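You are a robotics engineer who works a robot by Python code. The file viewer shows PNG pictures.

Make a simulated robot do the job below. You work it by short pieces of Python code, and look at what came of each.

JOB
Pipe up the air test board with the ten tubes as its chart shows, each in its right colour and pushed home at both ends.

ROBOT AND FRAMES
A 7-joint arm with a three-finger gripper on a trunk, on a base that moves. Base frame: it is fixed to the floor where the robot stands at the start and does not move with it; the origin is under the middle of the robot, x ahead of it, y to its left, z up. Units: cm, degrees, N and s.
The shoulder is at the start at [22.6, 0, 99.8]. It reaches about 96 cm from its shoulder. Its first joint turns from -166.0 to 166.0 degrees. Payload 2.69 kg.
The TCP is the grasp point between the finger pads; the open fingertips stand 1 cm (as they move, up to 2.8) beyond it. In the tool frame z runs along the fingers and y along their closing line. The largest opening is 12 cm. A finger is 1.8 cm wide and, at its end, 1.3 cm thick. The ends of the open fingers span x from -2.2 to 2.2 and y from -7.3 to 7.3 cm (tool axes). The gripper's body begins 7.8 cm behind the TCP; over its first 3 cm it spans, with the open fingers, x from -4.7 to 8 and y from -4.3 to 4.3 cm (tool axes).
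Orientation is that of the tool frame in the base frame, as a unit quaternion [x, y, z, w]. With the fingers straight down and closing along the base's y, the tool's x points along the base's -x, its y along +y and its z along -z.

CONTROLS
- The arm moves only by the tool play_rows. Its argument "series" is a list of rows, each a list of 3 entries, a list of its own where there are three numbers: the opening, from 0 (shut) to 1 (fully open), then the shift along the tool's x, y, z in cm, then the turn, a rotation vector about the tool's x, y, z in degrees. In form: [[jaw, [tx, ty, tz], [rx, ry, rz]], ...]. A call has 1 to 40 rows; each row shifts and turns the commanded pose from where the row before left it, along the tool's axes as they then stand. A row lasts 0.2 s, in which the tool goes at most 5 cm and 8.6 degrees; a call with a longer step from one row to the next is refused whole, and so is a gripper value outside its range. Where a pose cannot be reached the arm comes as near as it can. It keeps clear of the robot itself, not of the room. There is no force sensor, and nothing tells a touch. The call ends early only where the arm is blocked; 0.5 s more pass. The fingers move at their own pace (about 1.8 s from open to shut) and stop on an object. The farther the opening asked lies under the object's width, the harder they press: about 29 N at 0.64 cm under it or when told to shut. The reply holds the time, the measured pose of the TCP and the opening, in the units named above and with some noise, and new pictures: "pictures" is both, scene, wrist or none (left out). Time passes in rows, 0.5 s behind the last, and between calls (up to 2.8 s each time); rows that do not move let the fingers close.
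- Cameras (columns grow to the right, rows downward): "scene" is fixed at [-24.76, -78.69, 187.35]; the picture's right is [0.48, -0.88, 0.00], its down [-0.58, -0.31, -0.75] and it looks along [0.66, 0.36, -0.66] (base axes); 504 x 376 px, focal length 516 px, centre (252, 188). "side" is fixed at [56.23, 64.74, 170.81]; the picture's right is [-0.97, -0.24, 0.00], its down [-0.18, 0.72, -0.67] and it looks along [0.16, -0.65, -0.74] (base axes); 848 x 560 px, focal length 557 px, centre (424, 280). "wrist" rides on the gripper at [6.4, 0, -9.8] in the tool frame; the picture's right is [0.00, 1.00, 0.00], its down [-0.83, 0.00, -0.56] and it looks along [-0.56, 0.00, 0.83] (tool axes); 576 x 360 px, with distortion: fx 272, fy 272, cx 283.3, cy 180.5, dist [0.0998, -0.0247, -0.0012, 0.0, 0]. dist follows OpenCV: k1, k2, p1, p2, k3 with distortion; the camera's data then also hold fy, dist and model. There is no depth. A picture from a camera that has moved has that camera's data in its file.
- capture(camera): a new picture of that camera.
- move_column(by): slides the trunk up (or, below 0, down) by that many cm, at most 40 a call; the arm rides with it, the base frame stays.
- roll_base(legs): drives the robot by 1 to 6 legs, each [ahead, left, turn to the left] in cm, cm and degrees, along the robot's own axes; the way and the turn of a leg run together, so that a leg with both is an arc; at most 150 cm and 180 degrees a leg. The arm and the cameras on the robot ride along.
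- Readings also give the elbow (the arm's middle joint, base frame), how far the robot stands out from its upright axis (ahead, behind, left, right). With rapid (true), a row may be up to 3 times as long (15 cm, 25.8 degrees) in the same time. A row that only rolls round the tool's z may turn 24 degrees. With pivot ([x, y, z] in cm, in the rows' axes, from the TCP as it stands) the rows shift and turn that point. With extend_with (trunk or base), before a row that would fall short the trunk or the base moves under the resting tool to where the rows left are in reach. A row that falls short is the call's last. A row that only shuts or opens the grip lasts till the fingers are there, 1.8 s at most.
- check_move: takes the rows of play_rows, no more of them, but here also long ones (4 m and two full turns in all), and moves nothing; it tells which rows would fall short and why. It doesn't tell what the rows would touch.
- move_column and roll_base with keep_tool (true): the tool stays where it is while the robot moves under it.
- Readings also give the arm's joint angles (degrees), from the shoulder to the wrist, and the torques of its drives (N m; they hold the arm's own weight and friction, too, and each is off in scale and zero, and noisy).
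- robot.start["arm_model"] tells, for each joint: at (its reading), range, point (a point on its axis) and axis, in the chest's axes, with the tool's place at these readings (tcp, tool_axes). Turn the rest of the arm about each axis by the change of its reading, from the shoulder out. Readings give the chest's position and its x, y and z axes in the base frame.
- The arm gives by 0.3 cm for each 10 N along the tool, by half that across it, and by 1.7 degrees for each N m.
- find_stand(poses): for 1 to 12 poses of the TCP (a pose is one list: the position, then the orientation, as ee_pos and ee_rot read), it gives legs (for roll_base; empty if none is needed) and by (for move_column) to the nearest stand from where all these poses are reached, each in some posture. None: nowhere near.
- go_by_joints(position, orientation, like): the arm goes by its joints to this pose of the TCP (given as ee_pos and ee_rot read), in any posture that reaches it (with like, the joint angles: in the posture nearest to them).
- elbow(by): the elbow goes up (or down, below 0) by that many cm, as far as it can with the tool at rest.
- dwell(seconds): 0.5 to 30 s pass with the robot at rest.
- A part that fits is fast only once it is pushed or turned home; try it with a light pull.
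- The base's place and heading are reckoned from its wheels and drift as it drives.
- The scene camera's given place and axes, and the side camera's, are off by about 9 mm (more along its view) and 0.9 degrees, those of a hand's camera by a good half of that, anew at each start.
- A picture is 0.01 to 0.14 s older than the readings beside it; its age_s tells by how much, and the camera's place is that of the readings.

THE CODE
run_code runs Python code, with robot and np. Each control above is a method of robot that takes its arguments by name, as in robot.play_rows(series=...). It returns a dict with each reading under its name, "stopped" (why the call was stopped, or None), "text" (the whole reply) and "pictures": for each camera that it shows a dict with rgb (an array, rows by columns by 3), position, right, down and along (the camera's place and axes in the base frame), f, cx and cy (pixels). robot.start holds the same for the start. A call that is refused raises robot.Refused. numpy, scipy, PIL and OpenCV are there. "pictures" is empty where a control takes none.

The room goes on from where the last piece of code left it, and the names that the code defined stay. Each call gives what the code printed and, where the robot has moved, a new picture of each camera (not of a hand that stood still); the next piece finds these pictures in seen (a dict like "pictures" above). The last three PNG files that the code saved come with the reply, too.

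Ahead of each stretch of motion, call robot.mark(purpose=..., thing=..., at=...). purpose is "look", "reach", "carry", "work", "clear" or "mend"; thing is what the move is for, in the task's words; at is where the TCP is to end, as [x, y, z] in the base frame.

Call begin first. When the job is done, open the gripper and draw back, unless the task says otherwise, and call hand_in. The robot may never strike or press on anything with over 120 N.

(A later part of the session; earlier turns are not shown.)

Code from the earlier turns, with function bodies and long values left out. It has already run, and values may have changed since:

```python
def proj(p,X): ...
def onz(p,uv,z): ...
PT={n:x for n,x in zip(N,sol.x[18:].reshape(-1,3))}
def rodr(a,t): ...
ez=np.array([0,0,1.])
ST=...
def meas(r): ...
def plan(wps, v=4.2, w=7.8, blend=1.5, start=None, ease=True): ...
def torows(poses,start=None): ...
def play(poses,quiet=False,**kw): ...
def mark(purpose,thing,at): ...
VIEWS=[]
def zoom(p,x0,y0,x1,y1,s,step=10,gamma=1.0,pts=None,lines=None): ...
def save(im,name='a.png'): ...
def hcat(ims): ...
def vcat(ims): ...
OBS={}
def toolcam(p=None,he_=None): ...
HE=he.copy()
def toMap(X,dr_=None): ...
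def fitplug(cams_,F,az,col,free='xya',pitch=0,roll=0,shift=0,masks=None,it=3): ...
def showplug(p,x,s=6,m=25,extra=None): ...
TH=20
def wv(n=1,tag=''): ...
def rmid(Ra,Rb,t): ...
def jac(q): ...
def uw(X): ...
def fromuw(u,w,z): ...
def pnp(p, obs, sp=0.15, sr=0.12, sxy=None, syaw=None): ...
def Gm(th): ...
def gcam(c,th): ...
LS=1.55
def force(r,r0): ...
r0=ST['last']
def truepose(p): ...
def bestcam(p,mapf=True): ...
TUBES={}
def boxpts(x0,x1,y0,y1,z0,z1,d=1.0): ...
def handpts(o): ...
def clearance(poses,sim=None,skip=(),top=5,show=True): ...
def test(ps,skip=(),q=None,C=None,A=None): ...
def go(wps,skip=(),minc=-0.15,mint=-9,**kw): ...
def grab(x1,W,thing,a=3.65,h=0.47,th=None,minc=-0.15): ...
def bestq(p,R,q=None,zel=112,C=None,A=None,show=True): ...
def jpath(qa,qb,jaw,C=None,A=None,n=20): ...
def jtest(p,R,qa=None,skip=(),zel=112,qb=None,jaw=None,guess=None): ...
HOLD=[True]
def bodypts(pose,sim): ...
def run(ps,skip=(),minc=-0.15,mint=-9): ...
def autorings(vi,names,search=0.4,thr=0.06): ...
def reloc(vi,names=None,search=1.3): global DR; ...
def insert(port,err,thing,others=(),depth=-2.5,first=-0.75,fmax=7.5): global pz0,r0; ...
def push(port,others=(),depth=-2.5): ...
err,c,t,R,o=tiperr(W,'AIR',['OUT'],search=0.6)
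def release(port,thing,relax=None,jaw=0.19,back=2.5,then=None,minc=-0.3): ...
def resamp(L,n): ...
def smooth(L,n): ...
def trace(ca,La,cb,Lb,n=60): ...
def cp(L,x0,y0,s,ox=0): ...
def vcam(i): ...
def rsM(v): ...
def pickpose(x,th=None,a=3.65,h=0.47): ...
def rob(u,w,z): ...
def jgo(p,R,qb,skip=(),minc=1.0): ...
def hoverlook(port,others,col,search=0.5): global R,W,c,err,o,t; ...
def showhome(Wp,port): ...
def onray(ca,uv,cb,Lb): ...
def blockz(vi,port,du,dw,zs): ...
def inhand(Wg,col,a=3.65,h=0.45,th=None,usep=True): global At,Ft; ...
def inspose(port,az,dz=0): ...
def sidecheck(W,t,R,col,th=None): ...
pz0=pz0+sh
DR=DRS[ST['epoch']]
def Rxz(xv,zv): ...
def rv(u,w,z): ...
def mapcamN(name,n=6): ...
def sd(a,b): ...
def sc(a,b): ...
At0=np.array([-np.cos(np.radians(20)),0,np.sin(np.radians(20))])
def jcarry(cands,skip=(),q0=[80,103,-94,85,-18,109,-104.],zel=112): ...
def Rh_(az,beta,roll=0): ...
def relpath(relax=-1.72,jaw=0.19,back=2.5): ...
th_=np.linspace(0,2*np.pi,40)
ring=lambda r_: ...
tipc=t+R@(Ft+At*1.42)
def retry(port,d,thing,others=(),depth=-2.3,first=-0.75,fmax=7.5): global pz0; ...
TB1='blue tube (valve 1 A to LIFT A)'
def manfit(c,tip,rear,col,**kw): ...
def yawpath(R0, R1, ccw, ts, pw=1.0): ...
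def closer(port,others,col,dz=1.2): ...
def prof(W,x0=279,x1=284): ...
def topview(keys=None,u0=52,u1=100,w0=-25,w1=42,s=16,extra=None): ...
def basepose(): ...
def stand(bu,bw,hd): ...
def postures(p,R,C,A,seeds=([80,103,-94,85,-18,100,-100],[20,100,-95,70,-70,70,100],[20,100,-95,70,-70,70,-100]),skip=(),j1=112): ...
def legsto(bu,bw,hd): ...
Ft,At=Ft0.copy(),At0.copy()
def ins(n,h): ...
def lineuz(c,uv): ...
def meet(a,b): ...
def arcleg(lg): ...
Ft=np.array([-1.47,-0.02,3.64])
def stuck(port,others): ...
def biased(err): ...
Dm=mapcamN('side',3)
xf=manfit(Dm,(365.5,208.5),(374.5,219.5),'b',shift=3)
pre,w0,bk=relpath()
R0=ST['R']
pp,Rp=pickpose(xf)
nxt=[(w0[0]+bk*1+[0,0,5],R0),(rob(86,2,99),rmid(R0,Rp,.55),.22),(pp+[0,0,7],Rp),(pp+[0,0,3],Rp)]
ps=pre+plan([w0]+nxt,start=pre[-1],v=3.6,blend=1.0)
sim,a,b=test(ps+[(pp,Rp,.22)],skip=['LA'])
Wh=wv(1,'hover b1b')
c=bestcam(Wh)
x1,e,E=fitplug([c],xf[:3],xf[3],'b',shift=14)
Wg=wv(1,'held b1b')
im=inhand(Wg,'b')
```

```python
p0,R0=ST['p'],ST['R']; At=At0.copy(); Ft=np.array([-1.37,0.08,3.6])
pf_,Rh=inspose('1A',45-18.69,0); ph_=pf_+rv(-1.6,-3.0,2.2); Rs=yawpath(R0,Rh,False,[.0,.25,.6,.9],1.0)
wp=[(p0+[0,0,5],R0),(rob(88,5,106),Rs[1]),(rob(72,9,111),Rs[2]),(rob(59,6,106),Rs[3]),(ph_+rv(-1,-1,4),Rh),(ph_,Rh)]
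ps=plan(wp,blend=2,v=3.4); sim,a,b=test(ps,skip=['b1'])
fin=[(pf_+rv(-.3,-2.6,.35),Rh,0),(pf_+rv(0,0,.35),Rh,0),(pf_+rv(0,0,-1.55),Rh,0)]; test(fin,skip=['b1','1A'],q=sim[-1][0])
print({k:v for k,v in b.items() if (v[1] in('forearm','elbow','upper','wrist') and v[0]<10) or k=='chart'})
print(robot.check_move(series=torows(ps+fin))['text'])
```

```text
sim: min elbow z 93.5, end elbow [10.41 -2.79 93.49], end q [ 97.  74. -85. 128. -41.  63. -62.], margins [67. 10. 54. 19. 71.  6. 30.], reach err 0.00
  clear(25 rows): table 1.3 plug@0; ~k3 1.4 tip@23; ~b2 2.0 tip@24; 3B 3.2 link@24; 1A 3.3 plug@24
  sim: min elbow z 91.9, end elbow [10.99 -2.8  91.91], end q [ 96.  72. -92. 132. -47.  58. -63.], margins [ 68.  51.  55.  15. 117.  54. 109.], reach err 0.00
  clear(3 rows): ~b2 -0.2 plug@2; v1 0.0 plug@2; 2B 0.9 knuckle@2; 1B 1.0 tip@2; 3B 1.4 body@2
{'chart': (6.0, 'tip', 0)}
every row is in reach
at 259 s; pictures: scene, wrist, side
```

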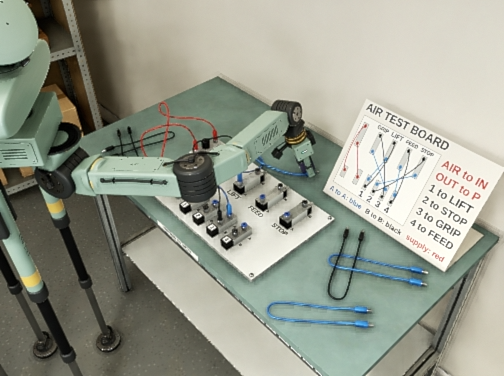

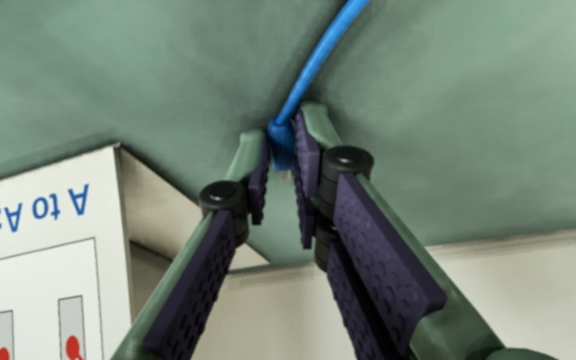

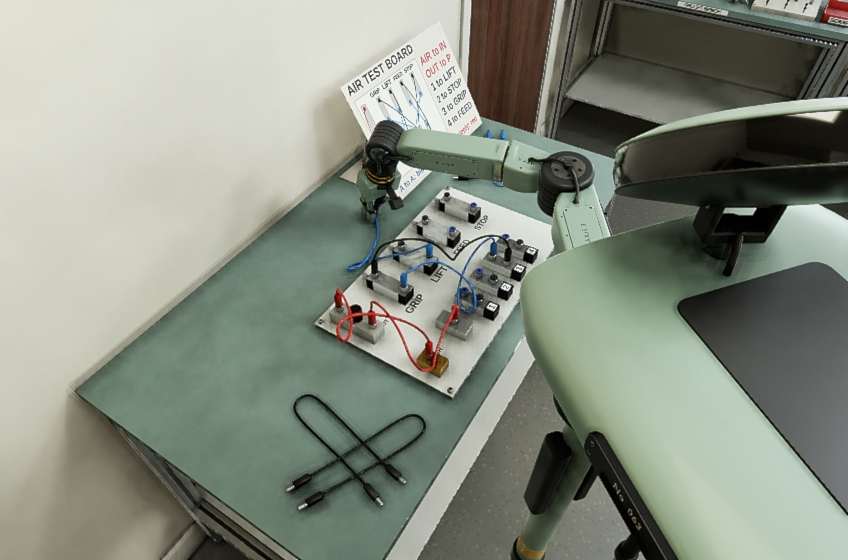

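```python
mark('carry',TB1,ph_)
r=go([(p0+[0,0,5],R0),(rob(92,4,106),Rs[1]),(rob(76,9,112),Rs[2])],blend=2,v=3.4,skip=['b1'])
Dm=mapcamN('side',2); Sm=mapcamN('scene',2)
save(hcat([zoom(Dm,330,150,530,330,4,step=20,gamma=.8),zoom(Sm,170,70,290,230,5,step=20,gamma=.8)]),'a.png')
```

```text
sim: min elbow z 108.7, end elbow [ 37.28 -18.54 117.7 ], end q [ 42. 112. -71.  81. -35. 103. -73.], margins [122.  10.  54.  51.  71.   4.  30.], reach err 0.00
  clear(15 rows): table 1.3 plug@0; chart 6.0 tip@0; LB 6.5 cam@0; c2 7.1 cam@0; FB 7.2 cam@0
t 262.3 pos [ 73.46 -17.15 112.17] err [ 0.02 -0.1   0.17] rot err [-0.    0.24 -0.23] open 1.32 stopped None
  q [41.7, 110.8, -70.1, 80.8, -36.3, 104.1, -71.5] elbow [37.55, -18.5, 117.4] chest z 103.35
at 262 s; pictures: scene, wrist, side, a.png
```

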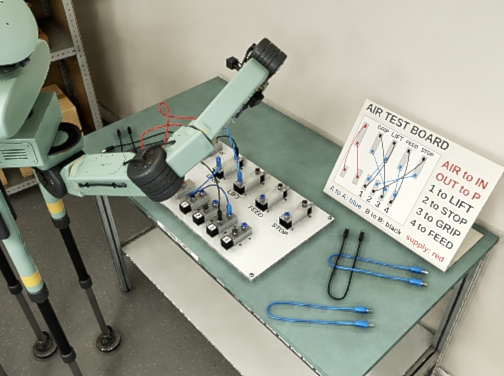

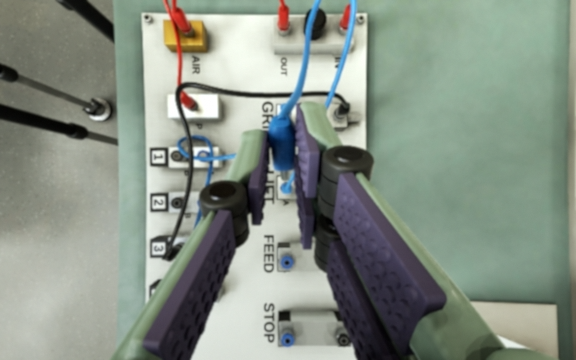

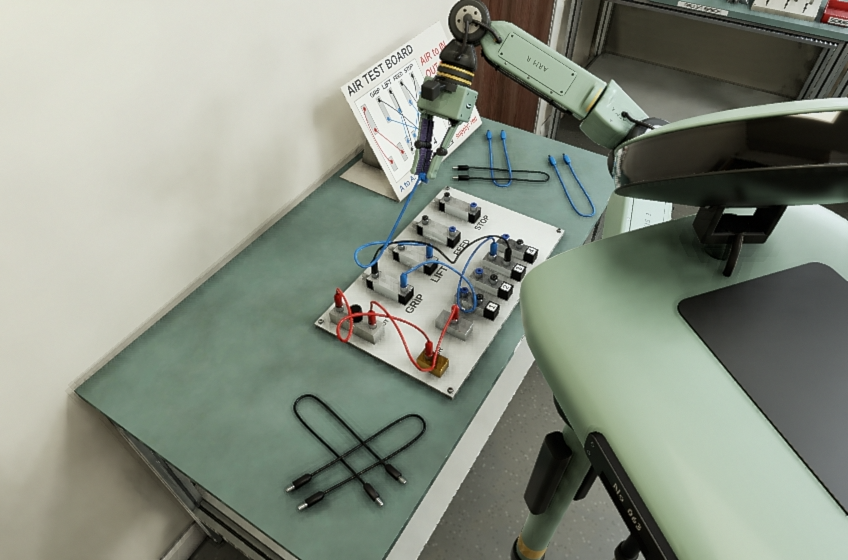

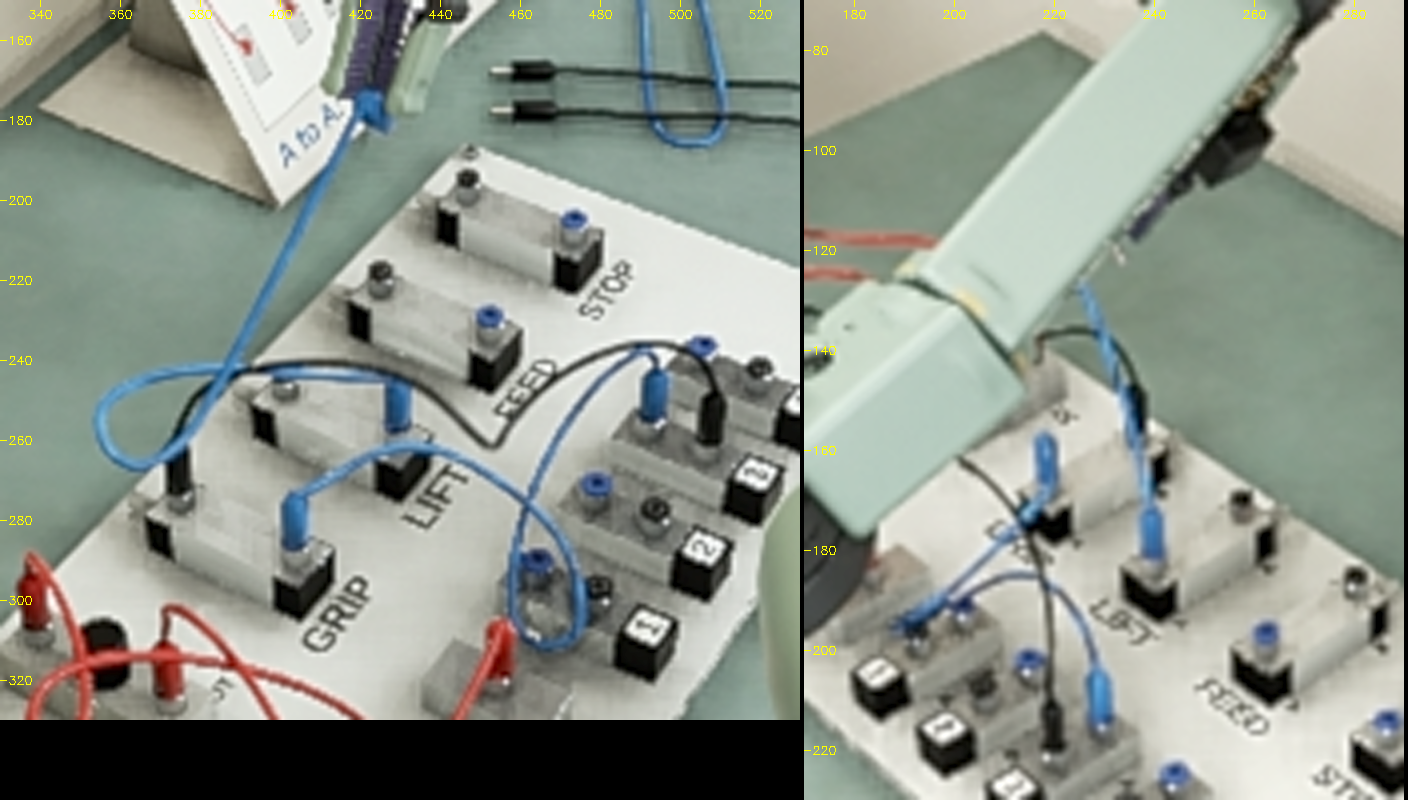

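```python
r=go([(rob(68,8,110.5),rmid(Rs[2],Rs[3],.5)),(rob(59,6,105),Rs[3]),(ph_+rv(-1,-1,4),Rh),(ph_,Rh)],blend=2,v=3.0,skip=['b1'])
W=wv(1,'by 1A'); o=autorings(len(VIEWS)-1,['1A','1B','2A','2B','LB','FA','FB'],.4); OBS[len(VIEWS)-1]=o
c,t,R,d,e=pnp(W,o); print(d,e,'tip-port',uw(t+R@(Ft+At*LS)-PT['1A']))
im,_=sidecheck(W,t,R,'b'); Dm=mapcamN('side',2)
save(hcat([im,zoom(Dm,340,215,520,330,5,step=20,gamma=.8)]),'a.png')
```

```text
sim: min elbow z 92.1, end elbow [10.88 -2.73 92.07], end q [ 96.  71. -84. 128. -43.  65. -60.], margins [ 68.  15.  63.  19. 121.  14. 102.], reach err 0.00
  clear(12 rows): ~k3 1.4 tip@10; ~b2 2.0 tip@11; 3B 3.2 link@11; 1A 3.3 plug@11; 2A 3.3 tip@11
t 265.2 pos [ 59.45 -13.82  93.42] err [ 0.11 -0.04  0.17] rot err [-0.06  0.    0.04] open 1.32 stopped None
  q [96.1, 72.2, -84.4, 128.3, -42.6, 64.2, -61.0] elbow [10.69, -2.74, 92.66] chest z 103.33
  view 82 by 1A cam-cmd [-0.15 -0.16  0.04] [-0.18 -0.08 -0.04]
  rings ['FA']
[ 0.04  0.09 -0.01  0.01 -0.01  0.02] 0.009223023536037545 tip-port [-1.66 -3.11  2.24]
at 265 s; pictures: scene, wrist, side, a.png
```

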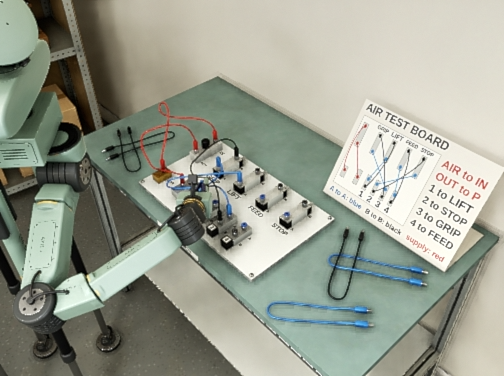

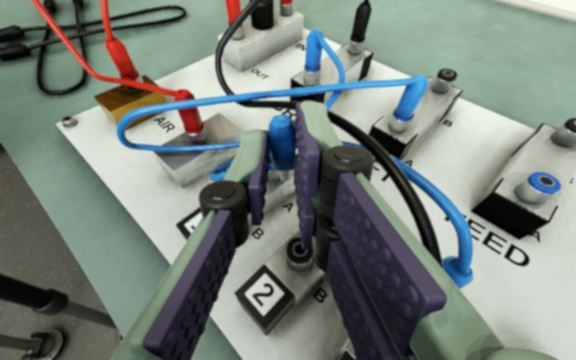

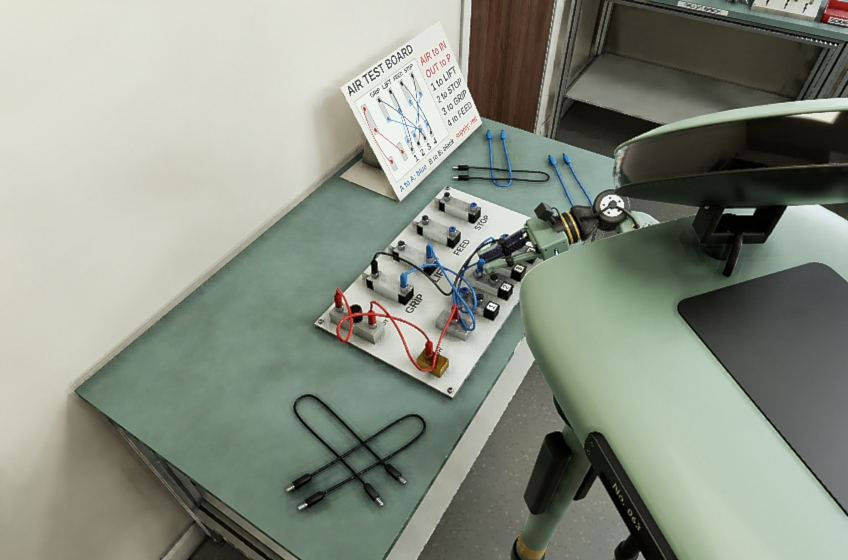

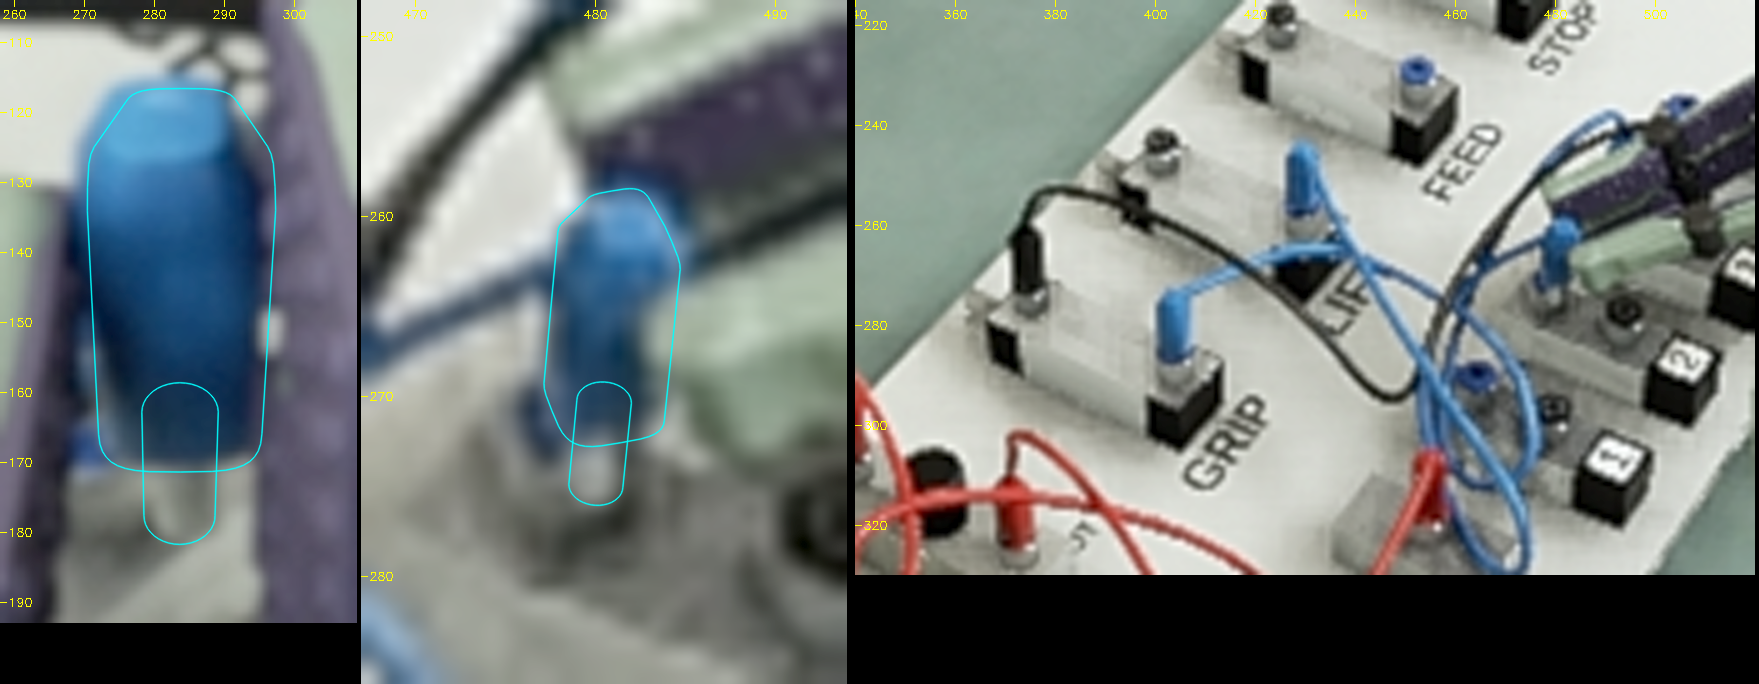

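```python
Dm=mapcamN('side',5); Sm=mapcamN('scene',5)
save(hcat([zoom(Dm,425,240,505,335,10,step=10,gamma=.8),zoom(Sm,160,150,235,225,10,step=10,gamma=.8)]),'a.png')
save(zoom(W,110,60,450,230,4,step=20,gamma=.75),'b.png')
cw=gcam(toolcam(W,HE),TH); xa,e,E=fitplug([cw],Gm(TH)@Ft,2,'b',free='xya'); print(Gm(TH).T@xa[:3],xa[3],e)
save(showplug(cw,xa,7,15),'c.png')
```

```text
[-1.33 -0.07  3.58] -1.235702978472008 0.9743508989875777
at 265 s; pictures: a.png, b.png, c.png
```

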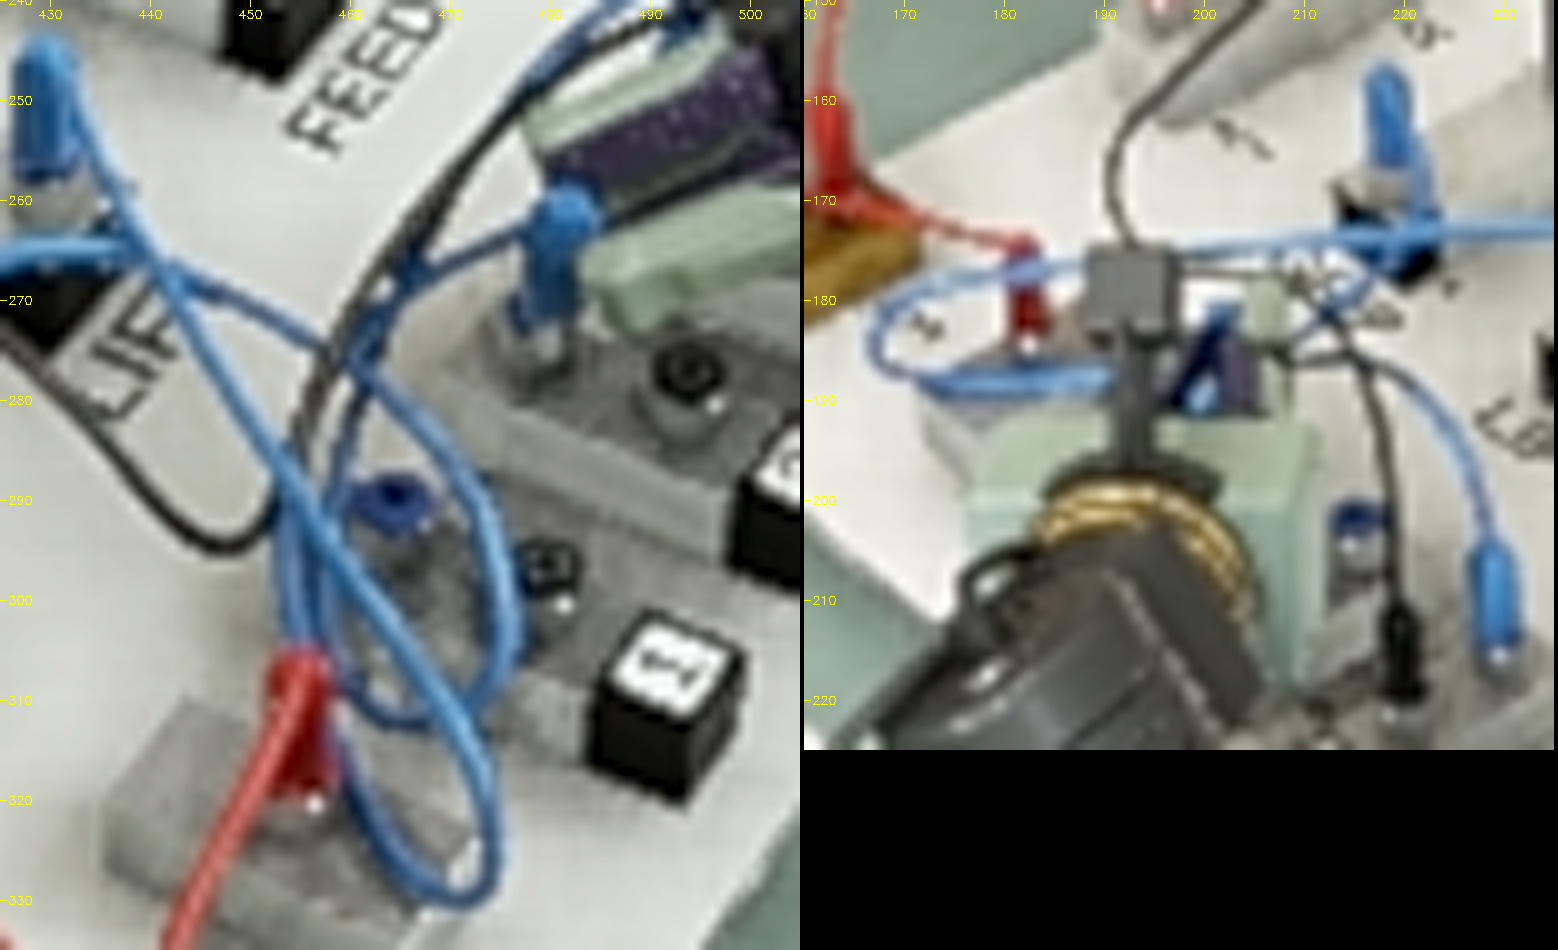

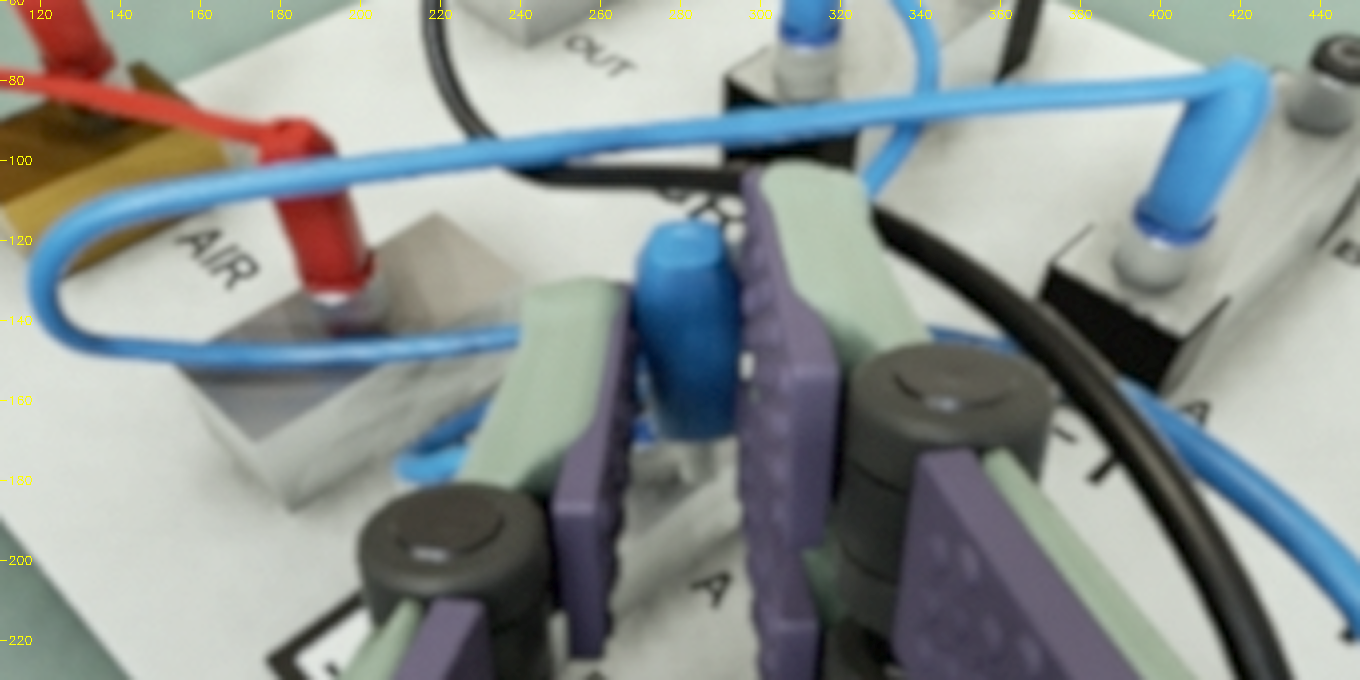

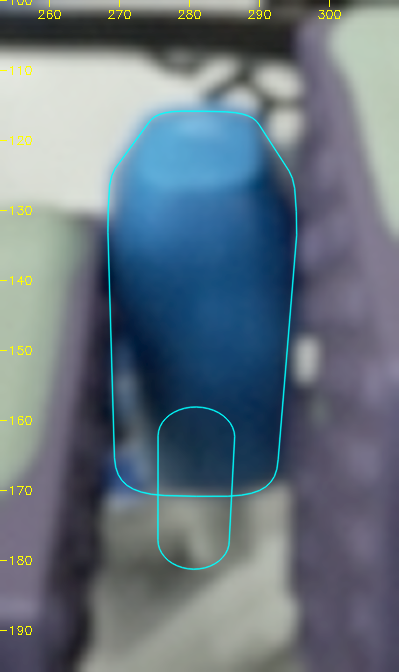

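```python
At=At0+[0,.055,0]; At/=np.linalg.norm(At); Ft=np.array([-1.35,0.10,3.6])
LsA=cp([(70,100),(130,220),(200,330),(290,470),(380,600),(460,720),(492,800),(490,880),(450,903),(400,870),(350,780),(300,640),(290,540),(320,420),(370,320),(420,275),(520,235)],425,240,10)
for q_ in cp([(1180,88),(1000,103),(800,122),(600,145),(400,168),(200,192),(80,222)],110,60,4): X,e=onray(c,q_,Dm,LsA[:9]); print('LA leg',uw(X),round(e,2))
for q_ in cp([(42,290),(100,347),(300,353),(500,338)],110,60,4): X,e=onray(c,q_,Dm,LsA[6:]); print('held leg',uw(X),round(e,2))
Lk=cp([(0,340),(100,430),(180,520),(230,548),(275,510),(310,410),(370,290),(450,180),(530,90),(640,25)],425,240,10)
for q_ in cp([(435,20),(470,120),(560,176),(740,182),(900,228),(1050,340),(1170,480),(1260,650)],110,60,4): X,e=onray(c,q_,Dm,Lk); print('black',uw(X),round(e,2))
for uv in [(520,235),(420,275),(370,320)]:
    print([uw(onz(Dm,np.array(cp([uv],425,240,10)[0]),z)).round(1).tolist() for z in (88,90,92)])
```

```text
LA leg [75.36  8.6  90.18] 3.13
LA leg [73.   10.64 90.22] 0.29
LA leg [70.01 12.78 90.31] 0.1
LA leg [67.06 14.79 90.33] 0.1
LA leg [64.21 16.66 90.34] 0.01
LA leg [61.51 18.35 90.35] 0.17
LA leg [59.89 19.39 90.03] 0.11
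held leg [58.91 19.78 88.92] 0.06
held leg [59.25 20.33 86.88] 0.15
held leg [62.16 18.9  85.66] 0.15
held leg [65.17 16.18 85.91] 0.06
black [65.35 16.47 92.58] 0.09
black [65.79 16.74 90.45] 0.02
black [66.25 14.98 90.01] 0.07
black [70.58 14.62 87.66] 0.03
black [73.45 12.39 86.05] 0.03
black [76.34  9.34 82.59] 0.04
black [78.73  5.68 78.01] 0.01
black [80.31  1.27 71.99] 0.07
[[66.3, 5.4, 88.0], [65.5, 7.2, 90.0], [64.7, 8.9, 92.0]]
[[67.5, 7.5, 88.0], [66.7, 9.2, 90.0], [65.8, 10.9, 92.0]]
[[67.8, 9.1, 88.0], [66.9, 10.8, 90.0], [66.1, 12.5, 92.0]]
at 265 s; pictures: none, as the robot has not moved
```

```python
pf_,Rh=inspose('1A',45-18.69,0); off=rv(.06,.11,-.04)+rv(.064,.064,0); pf_=pf_+off
mark('carry',TB1,pf_+[0,0,.4])
r=go([(pf_+rv(-.6,-2.7,.45),Rh),(pf_+rv(-.1,-1.2,.4),Rh),(pf_+rv(0,0,.4),Rh)],v=1.3,blend=.4,skip=['b1'])
W=wv(1,'at 1A'); o=autorings(len(VIEWS)-1,['1B','2A','2B','LB','FA','FB'],.4); OBS[len(VIEWS)-1]=o
c,t,R,d,e=pnp(W,o); err=t+R@(Ft+At*LS)-PT['1A']; print(d,e,'tip-port',uw(err))
Dm=mapcamN('side',4); th_=np.linspace(0,2*np.pi,40); O=np.c_[np.cos(th_),np.sin(th_),0*th_]; tipc=t+R@(Ft+At*1.42)
save(hcat([zoom(W,255,140,310,210,10,gamma=.6,step=10,lines=[(proj(c,PT['1A']+.7*O),(255,255,0)),(proj(c,tipc+.3*O),(255,0,0))]),zoom(Dm,440,260,495,320,12,step=10,gamma=.7)]),'a.png')
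```

```text
sim: min elbow z 92.3, end elbow [11.37 -3.75 92.34], end q [ 94.  72. -89. 132. -46.  59. -57.], margins [ 68.  52.  58.  15. 118.  51. 111.], reach err 0.00
  clear(6 rows): ~b2 -0.4 plug@3; 1A 0.4 plug@5; 3B 1.3 body@3; ~k3 1.4 body@3; 2A 1.8 tip@2
t 266.8 pos [ 62.03 -11.45  91.6 ] err [-0.06  0.05  0.2 ] rot err [-0.15 -0.12 -0.39] open 1.32 stopped None
  q [94.5, 72.1, -88.5, 131.9, -46.0, 58.7, -56.8] elbow [11.38, -3.86, 92.31] chest z 103.33
  view 83 at 1A cam-cmd [-0.29 -0.06  0.09] [-0.16 -0.06 -0.44]
  rings []
Traceback (most recent call last):
  File "code164", line 5, in <module>
    c,t,R,d,e=pnp(W,o); err=t+R@(Ft+At*LS)-PT['1A']; print(d,e,'tip-port',uw(err))
              ~~~^^^^^
  File "code29", line 6, in pnp
    s=least_squares(f,np.zeros(6),loss='soft_l1'); c=adj(c0,s.x); tc=toolcam(p,HE); R=camR(c)@camR(tc).T; t=c['position']-R@tc['position']
  File "code29", line 5, in <lambda>
    f=lambda d:np.r_[((proj(adj(c0,d),[PT[n] for n in ns])-np.array([obs[n] for n in ns]))/0.25).ravel(),d/sg]
                       ~~~~^^^^^^^^^^^^^^^^^^^^^^^^^^^^^^^
  File "code3", line 9, in proj
    X=np.atleast_2d(np.array(X,float)); Y=(X-p['position'])@camR(p)
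                                           ~^~~~~~~~~~~~~~
ValueError: operands could not be broadcast together with shapes (1,0) (3,)
at 267 s; pictures: scene, wrist, side
```

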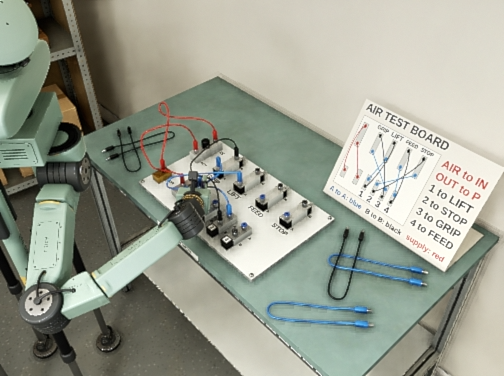

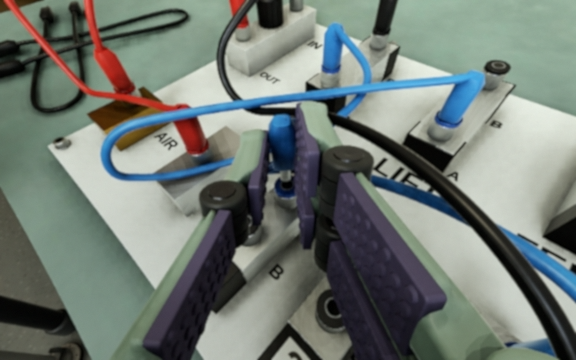

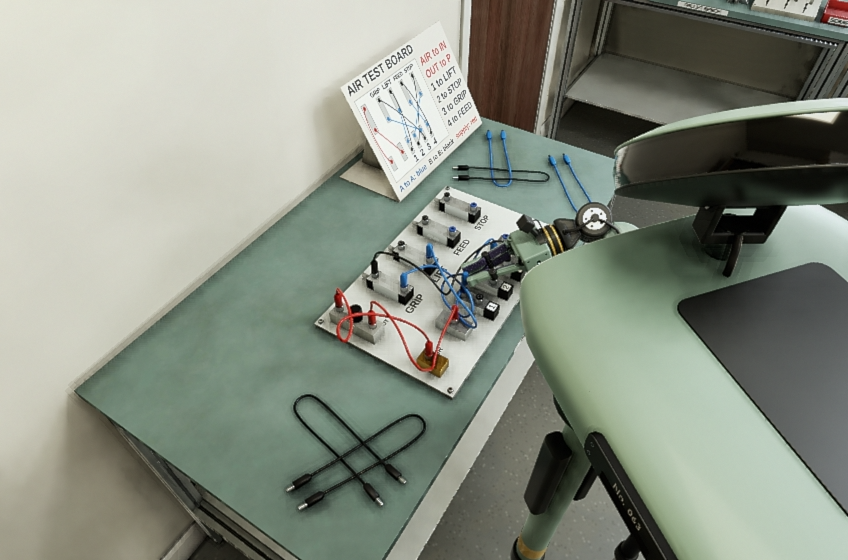

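```python
c=bestcam(W); t,R=truepose(W); t=toMap(t); R=rodr(ez,np.radians(DR[2]))@R; tipc=t+R@(Ft+At*1.42); print(uw(tipc-PT['1A']))
Dm=mapcamN('side',4); th_=np.linspace(0,2*np.pi,40); O=np.c_[np.cos(th_),np.sin(th_),0*th_]
save(hcat([zoom(W,260,145,310,215,10,gamma=.55,step=10,lines=[(proj(c,PT['1A']+.7*O),(255,255,0)),(proj(c,tipc+.3*O),(255,0,0))]),zoom(W,260,145,310,215,10,gamma=.55,step=10),zoom(Dm,440,260,495,320,12,step=10,gamma=.7)]),'a.png')
save(hcat([zoom(W,475,50,520,90,10,gamma=.7,pts=proj(c,[PT['LB']])),zoom(W,310,280,355,335,10,gamma=.5,pts=proj(c,[PT['2B']])),zoom(W,235,210,275,250,10,gamma=.5,pts=proj(c,[PT['1B']]))]),'b.png')
```

```text
[-0.01  0.09  0.64]
at 267 s; pictures: a.png, b.png
```

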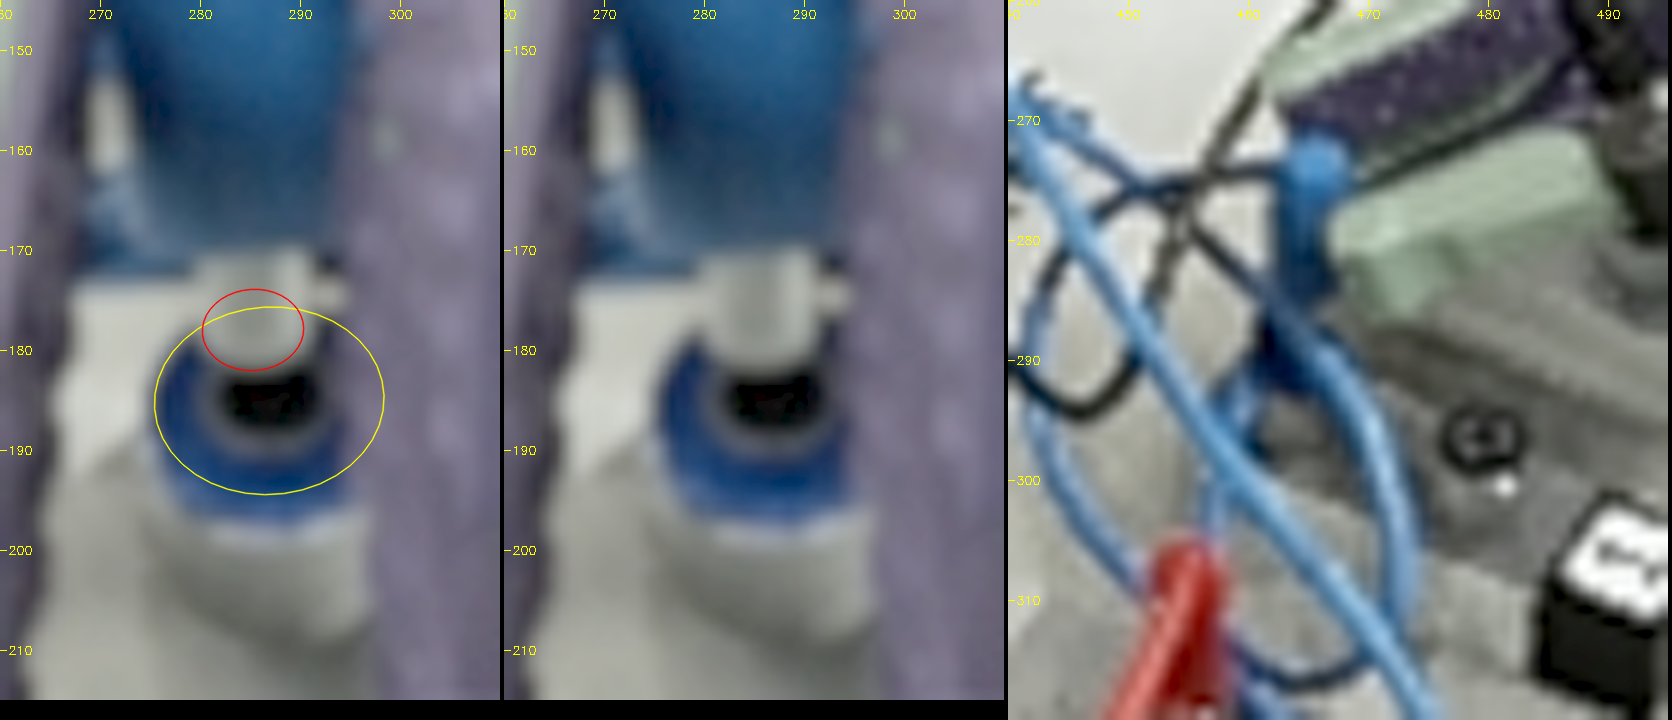

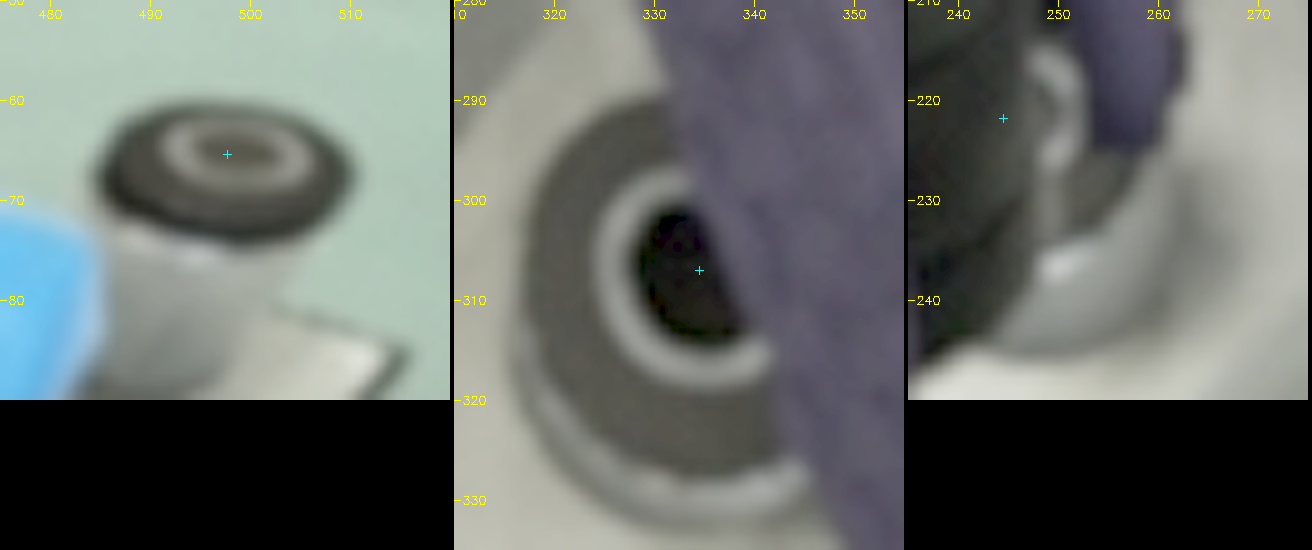

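```python
err=fromuw(-.07,.02,.51)
def insert2(port,err,thing,others=(),depth=-2.4,first=-0.75,fmax=7.5):
    global pz0,r0
    e=rodr(ez,-np.radians(DR[2]))@err; r0=ST['last']; pz0=ST['p']-e; R=ST['R']
    mark('work',thing,pz0-[0,0,1.55])
    r=play([(pz0+[0,0,z],R,0.0) for z in(0.2,-0.3,first)],quiet=True); F=force(r,r0); print('  entered: F',F,'err',meas(r)[0]-ST['p'])
    if abs(F[2])>fmax:
        W=wv(1,'stuck '+port); save(zoom(W,240,100,330,220,7,gamma=.6),'a.png'); raise RuntimeError('load too high at the mouth')
    return push(port,others,depth)
Wp=insert2('1A',err,TB1); showhome(Wp,'1A')
```

```text
entered: F [-0.98 -0.21 -3.99] err [-0.06 -0.07  0.28]
  pushed: F [  0.68   0.52 -21.14] err [-0.16 -0.04  1.04] open 1.32
  view 84 home 1A cam-cmd [-0.26 -0.02  0.82] [ 0.24 -1.56 -0.15]
at 269 s; pictures: scene, wrist, side, a.png
```

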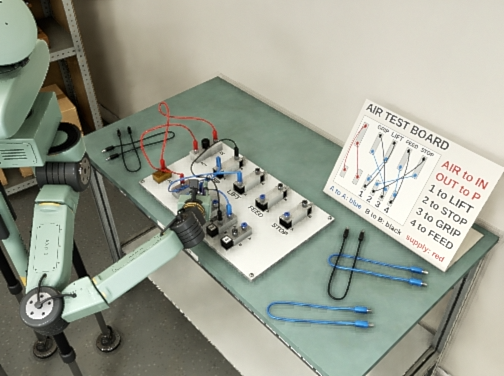

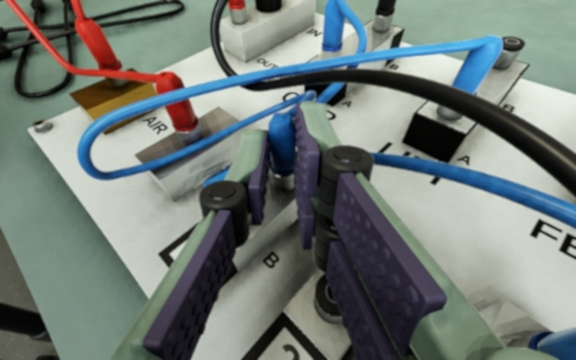

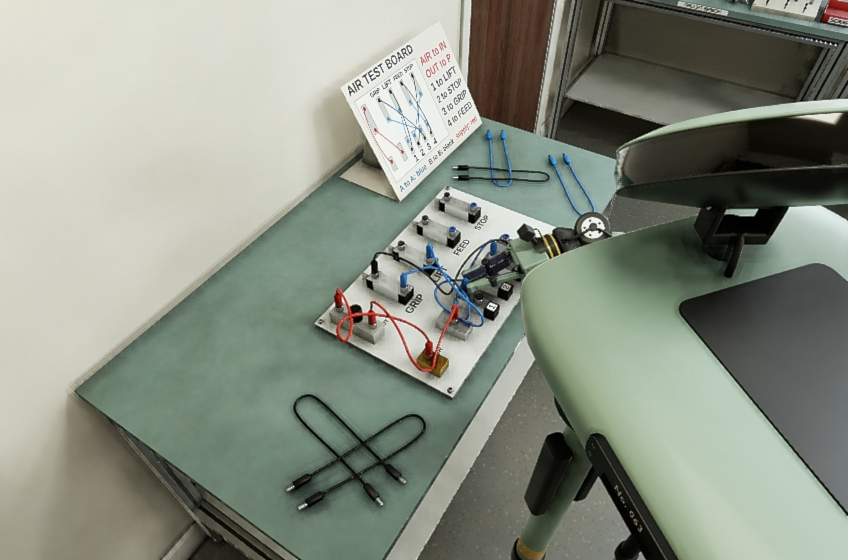

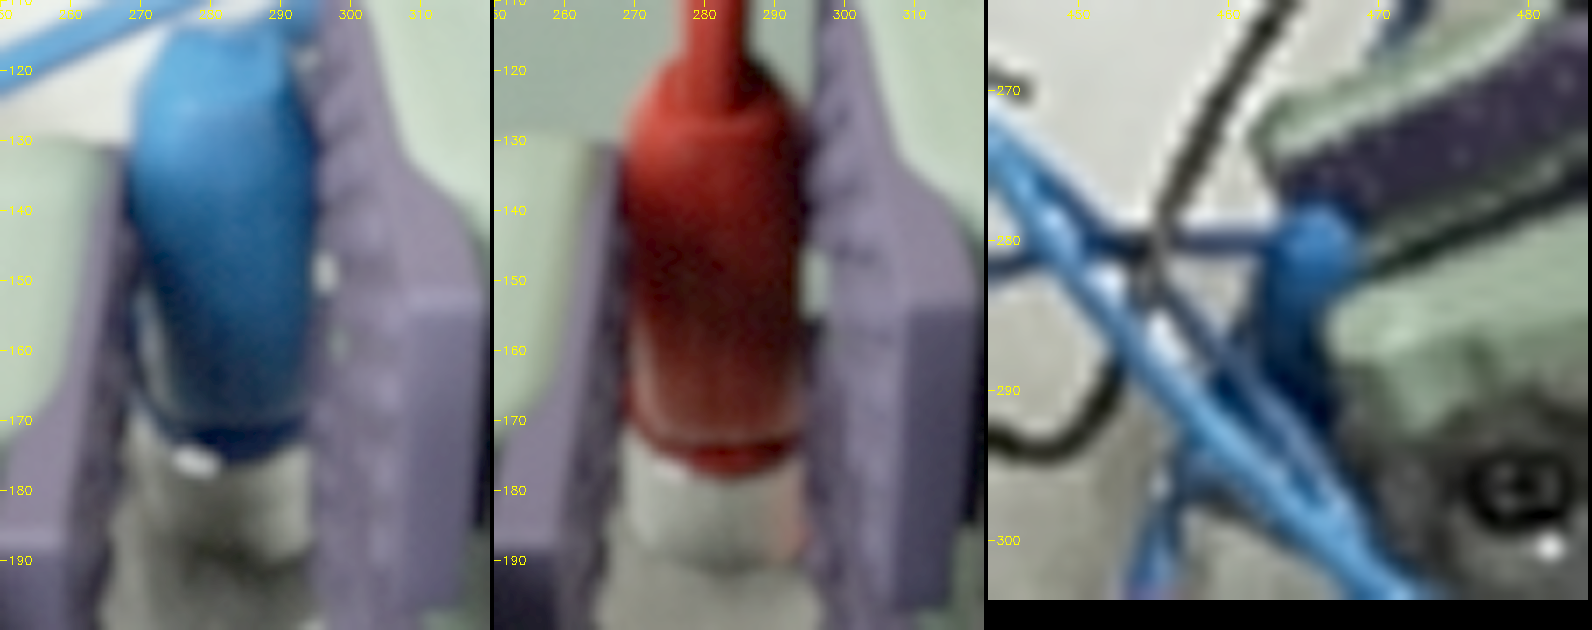

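```python
Dm=mapcamN('side',6)
save(zoom(Dm,278,385,435,520,9,step=10,gamma=.5),'a.png')
save(vcat([hcat([zoom(VIEWS[56],120,0,320,90,4,step=20,gamma=.5),zoom(VIEWS[64],70,0,270,90,4,step=20,gamma=.5)]),hcat([zoom(VIEWS[83],0,0,200,120,4,step=20,gamma=.5),zoom(VIEWS[74],0,0,150,140,4,step=20,gamma=.5)])]),'b.png')
```

```text
at 269 s; pictures: a.png, b.png
```

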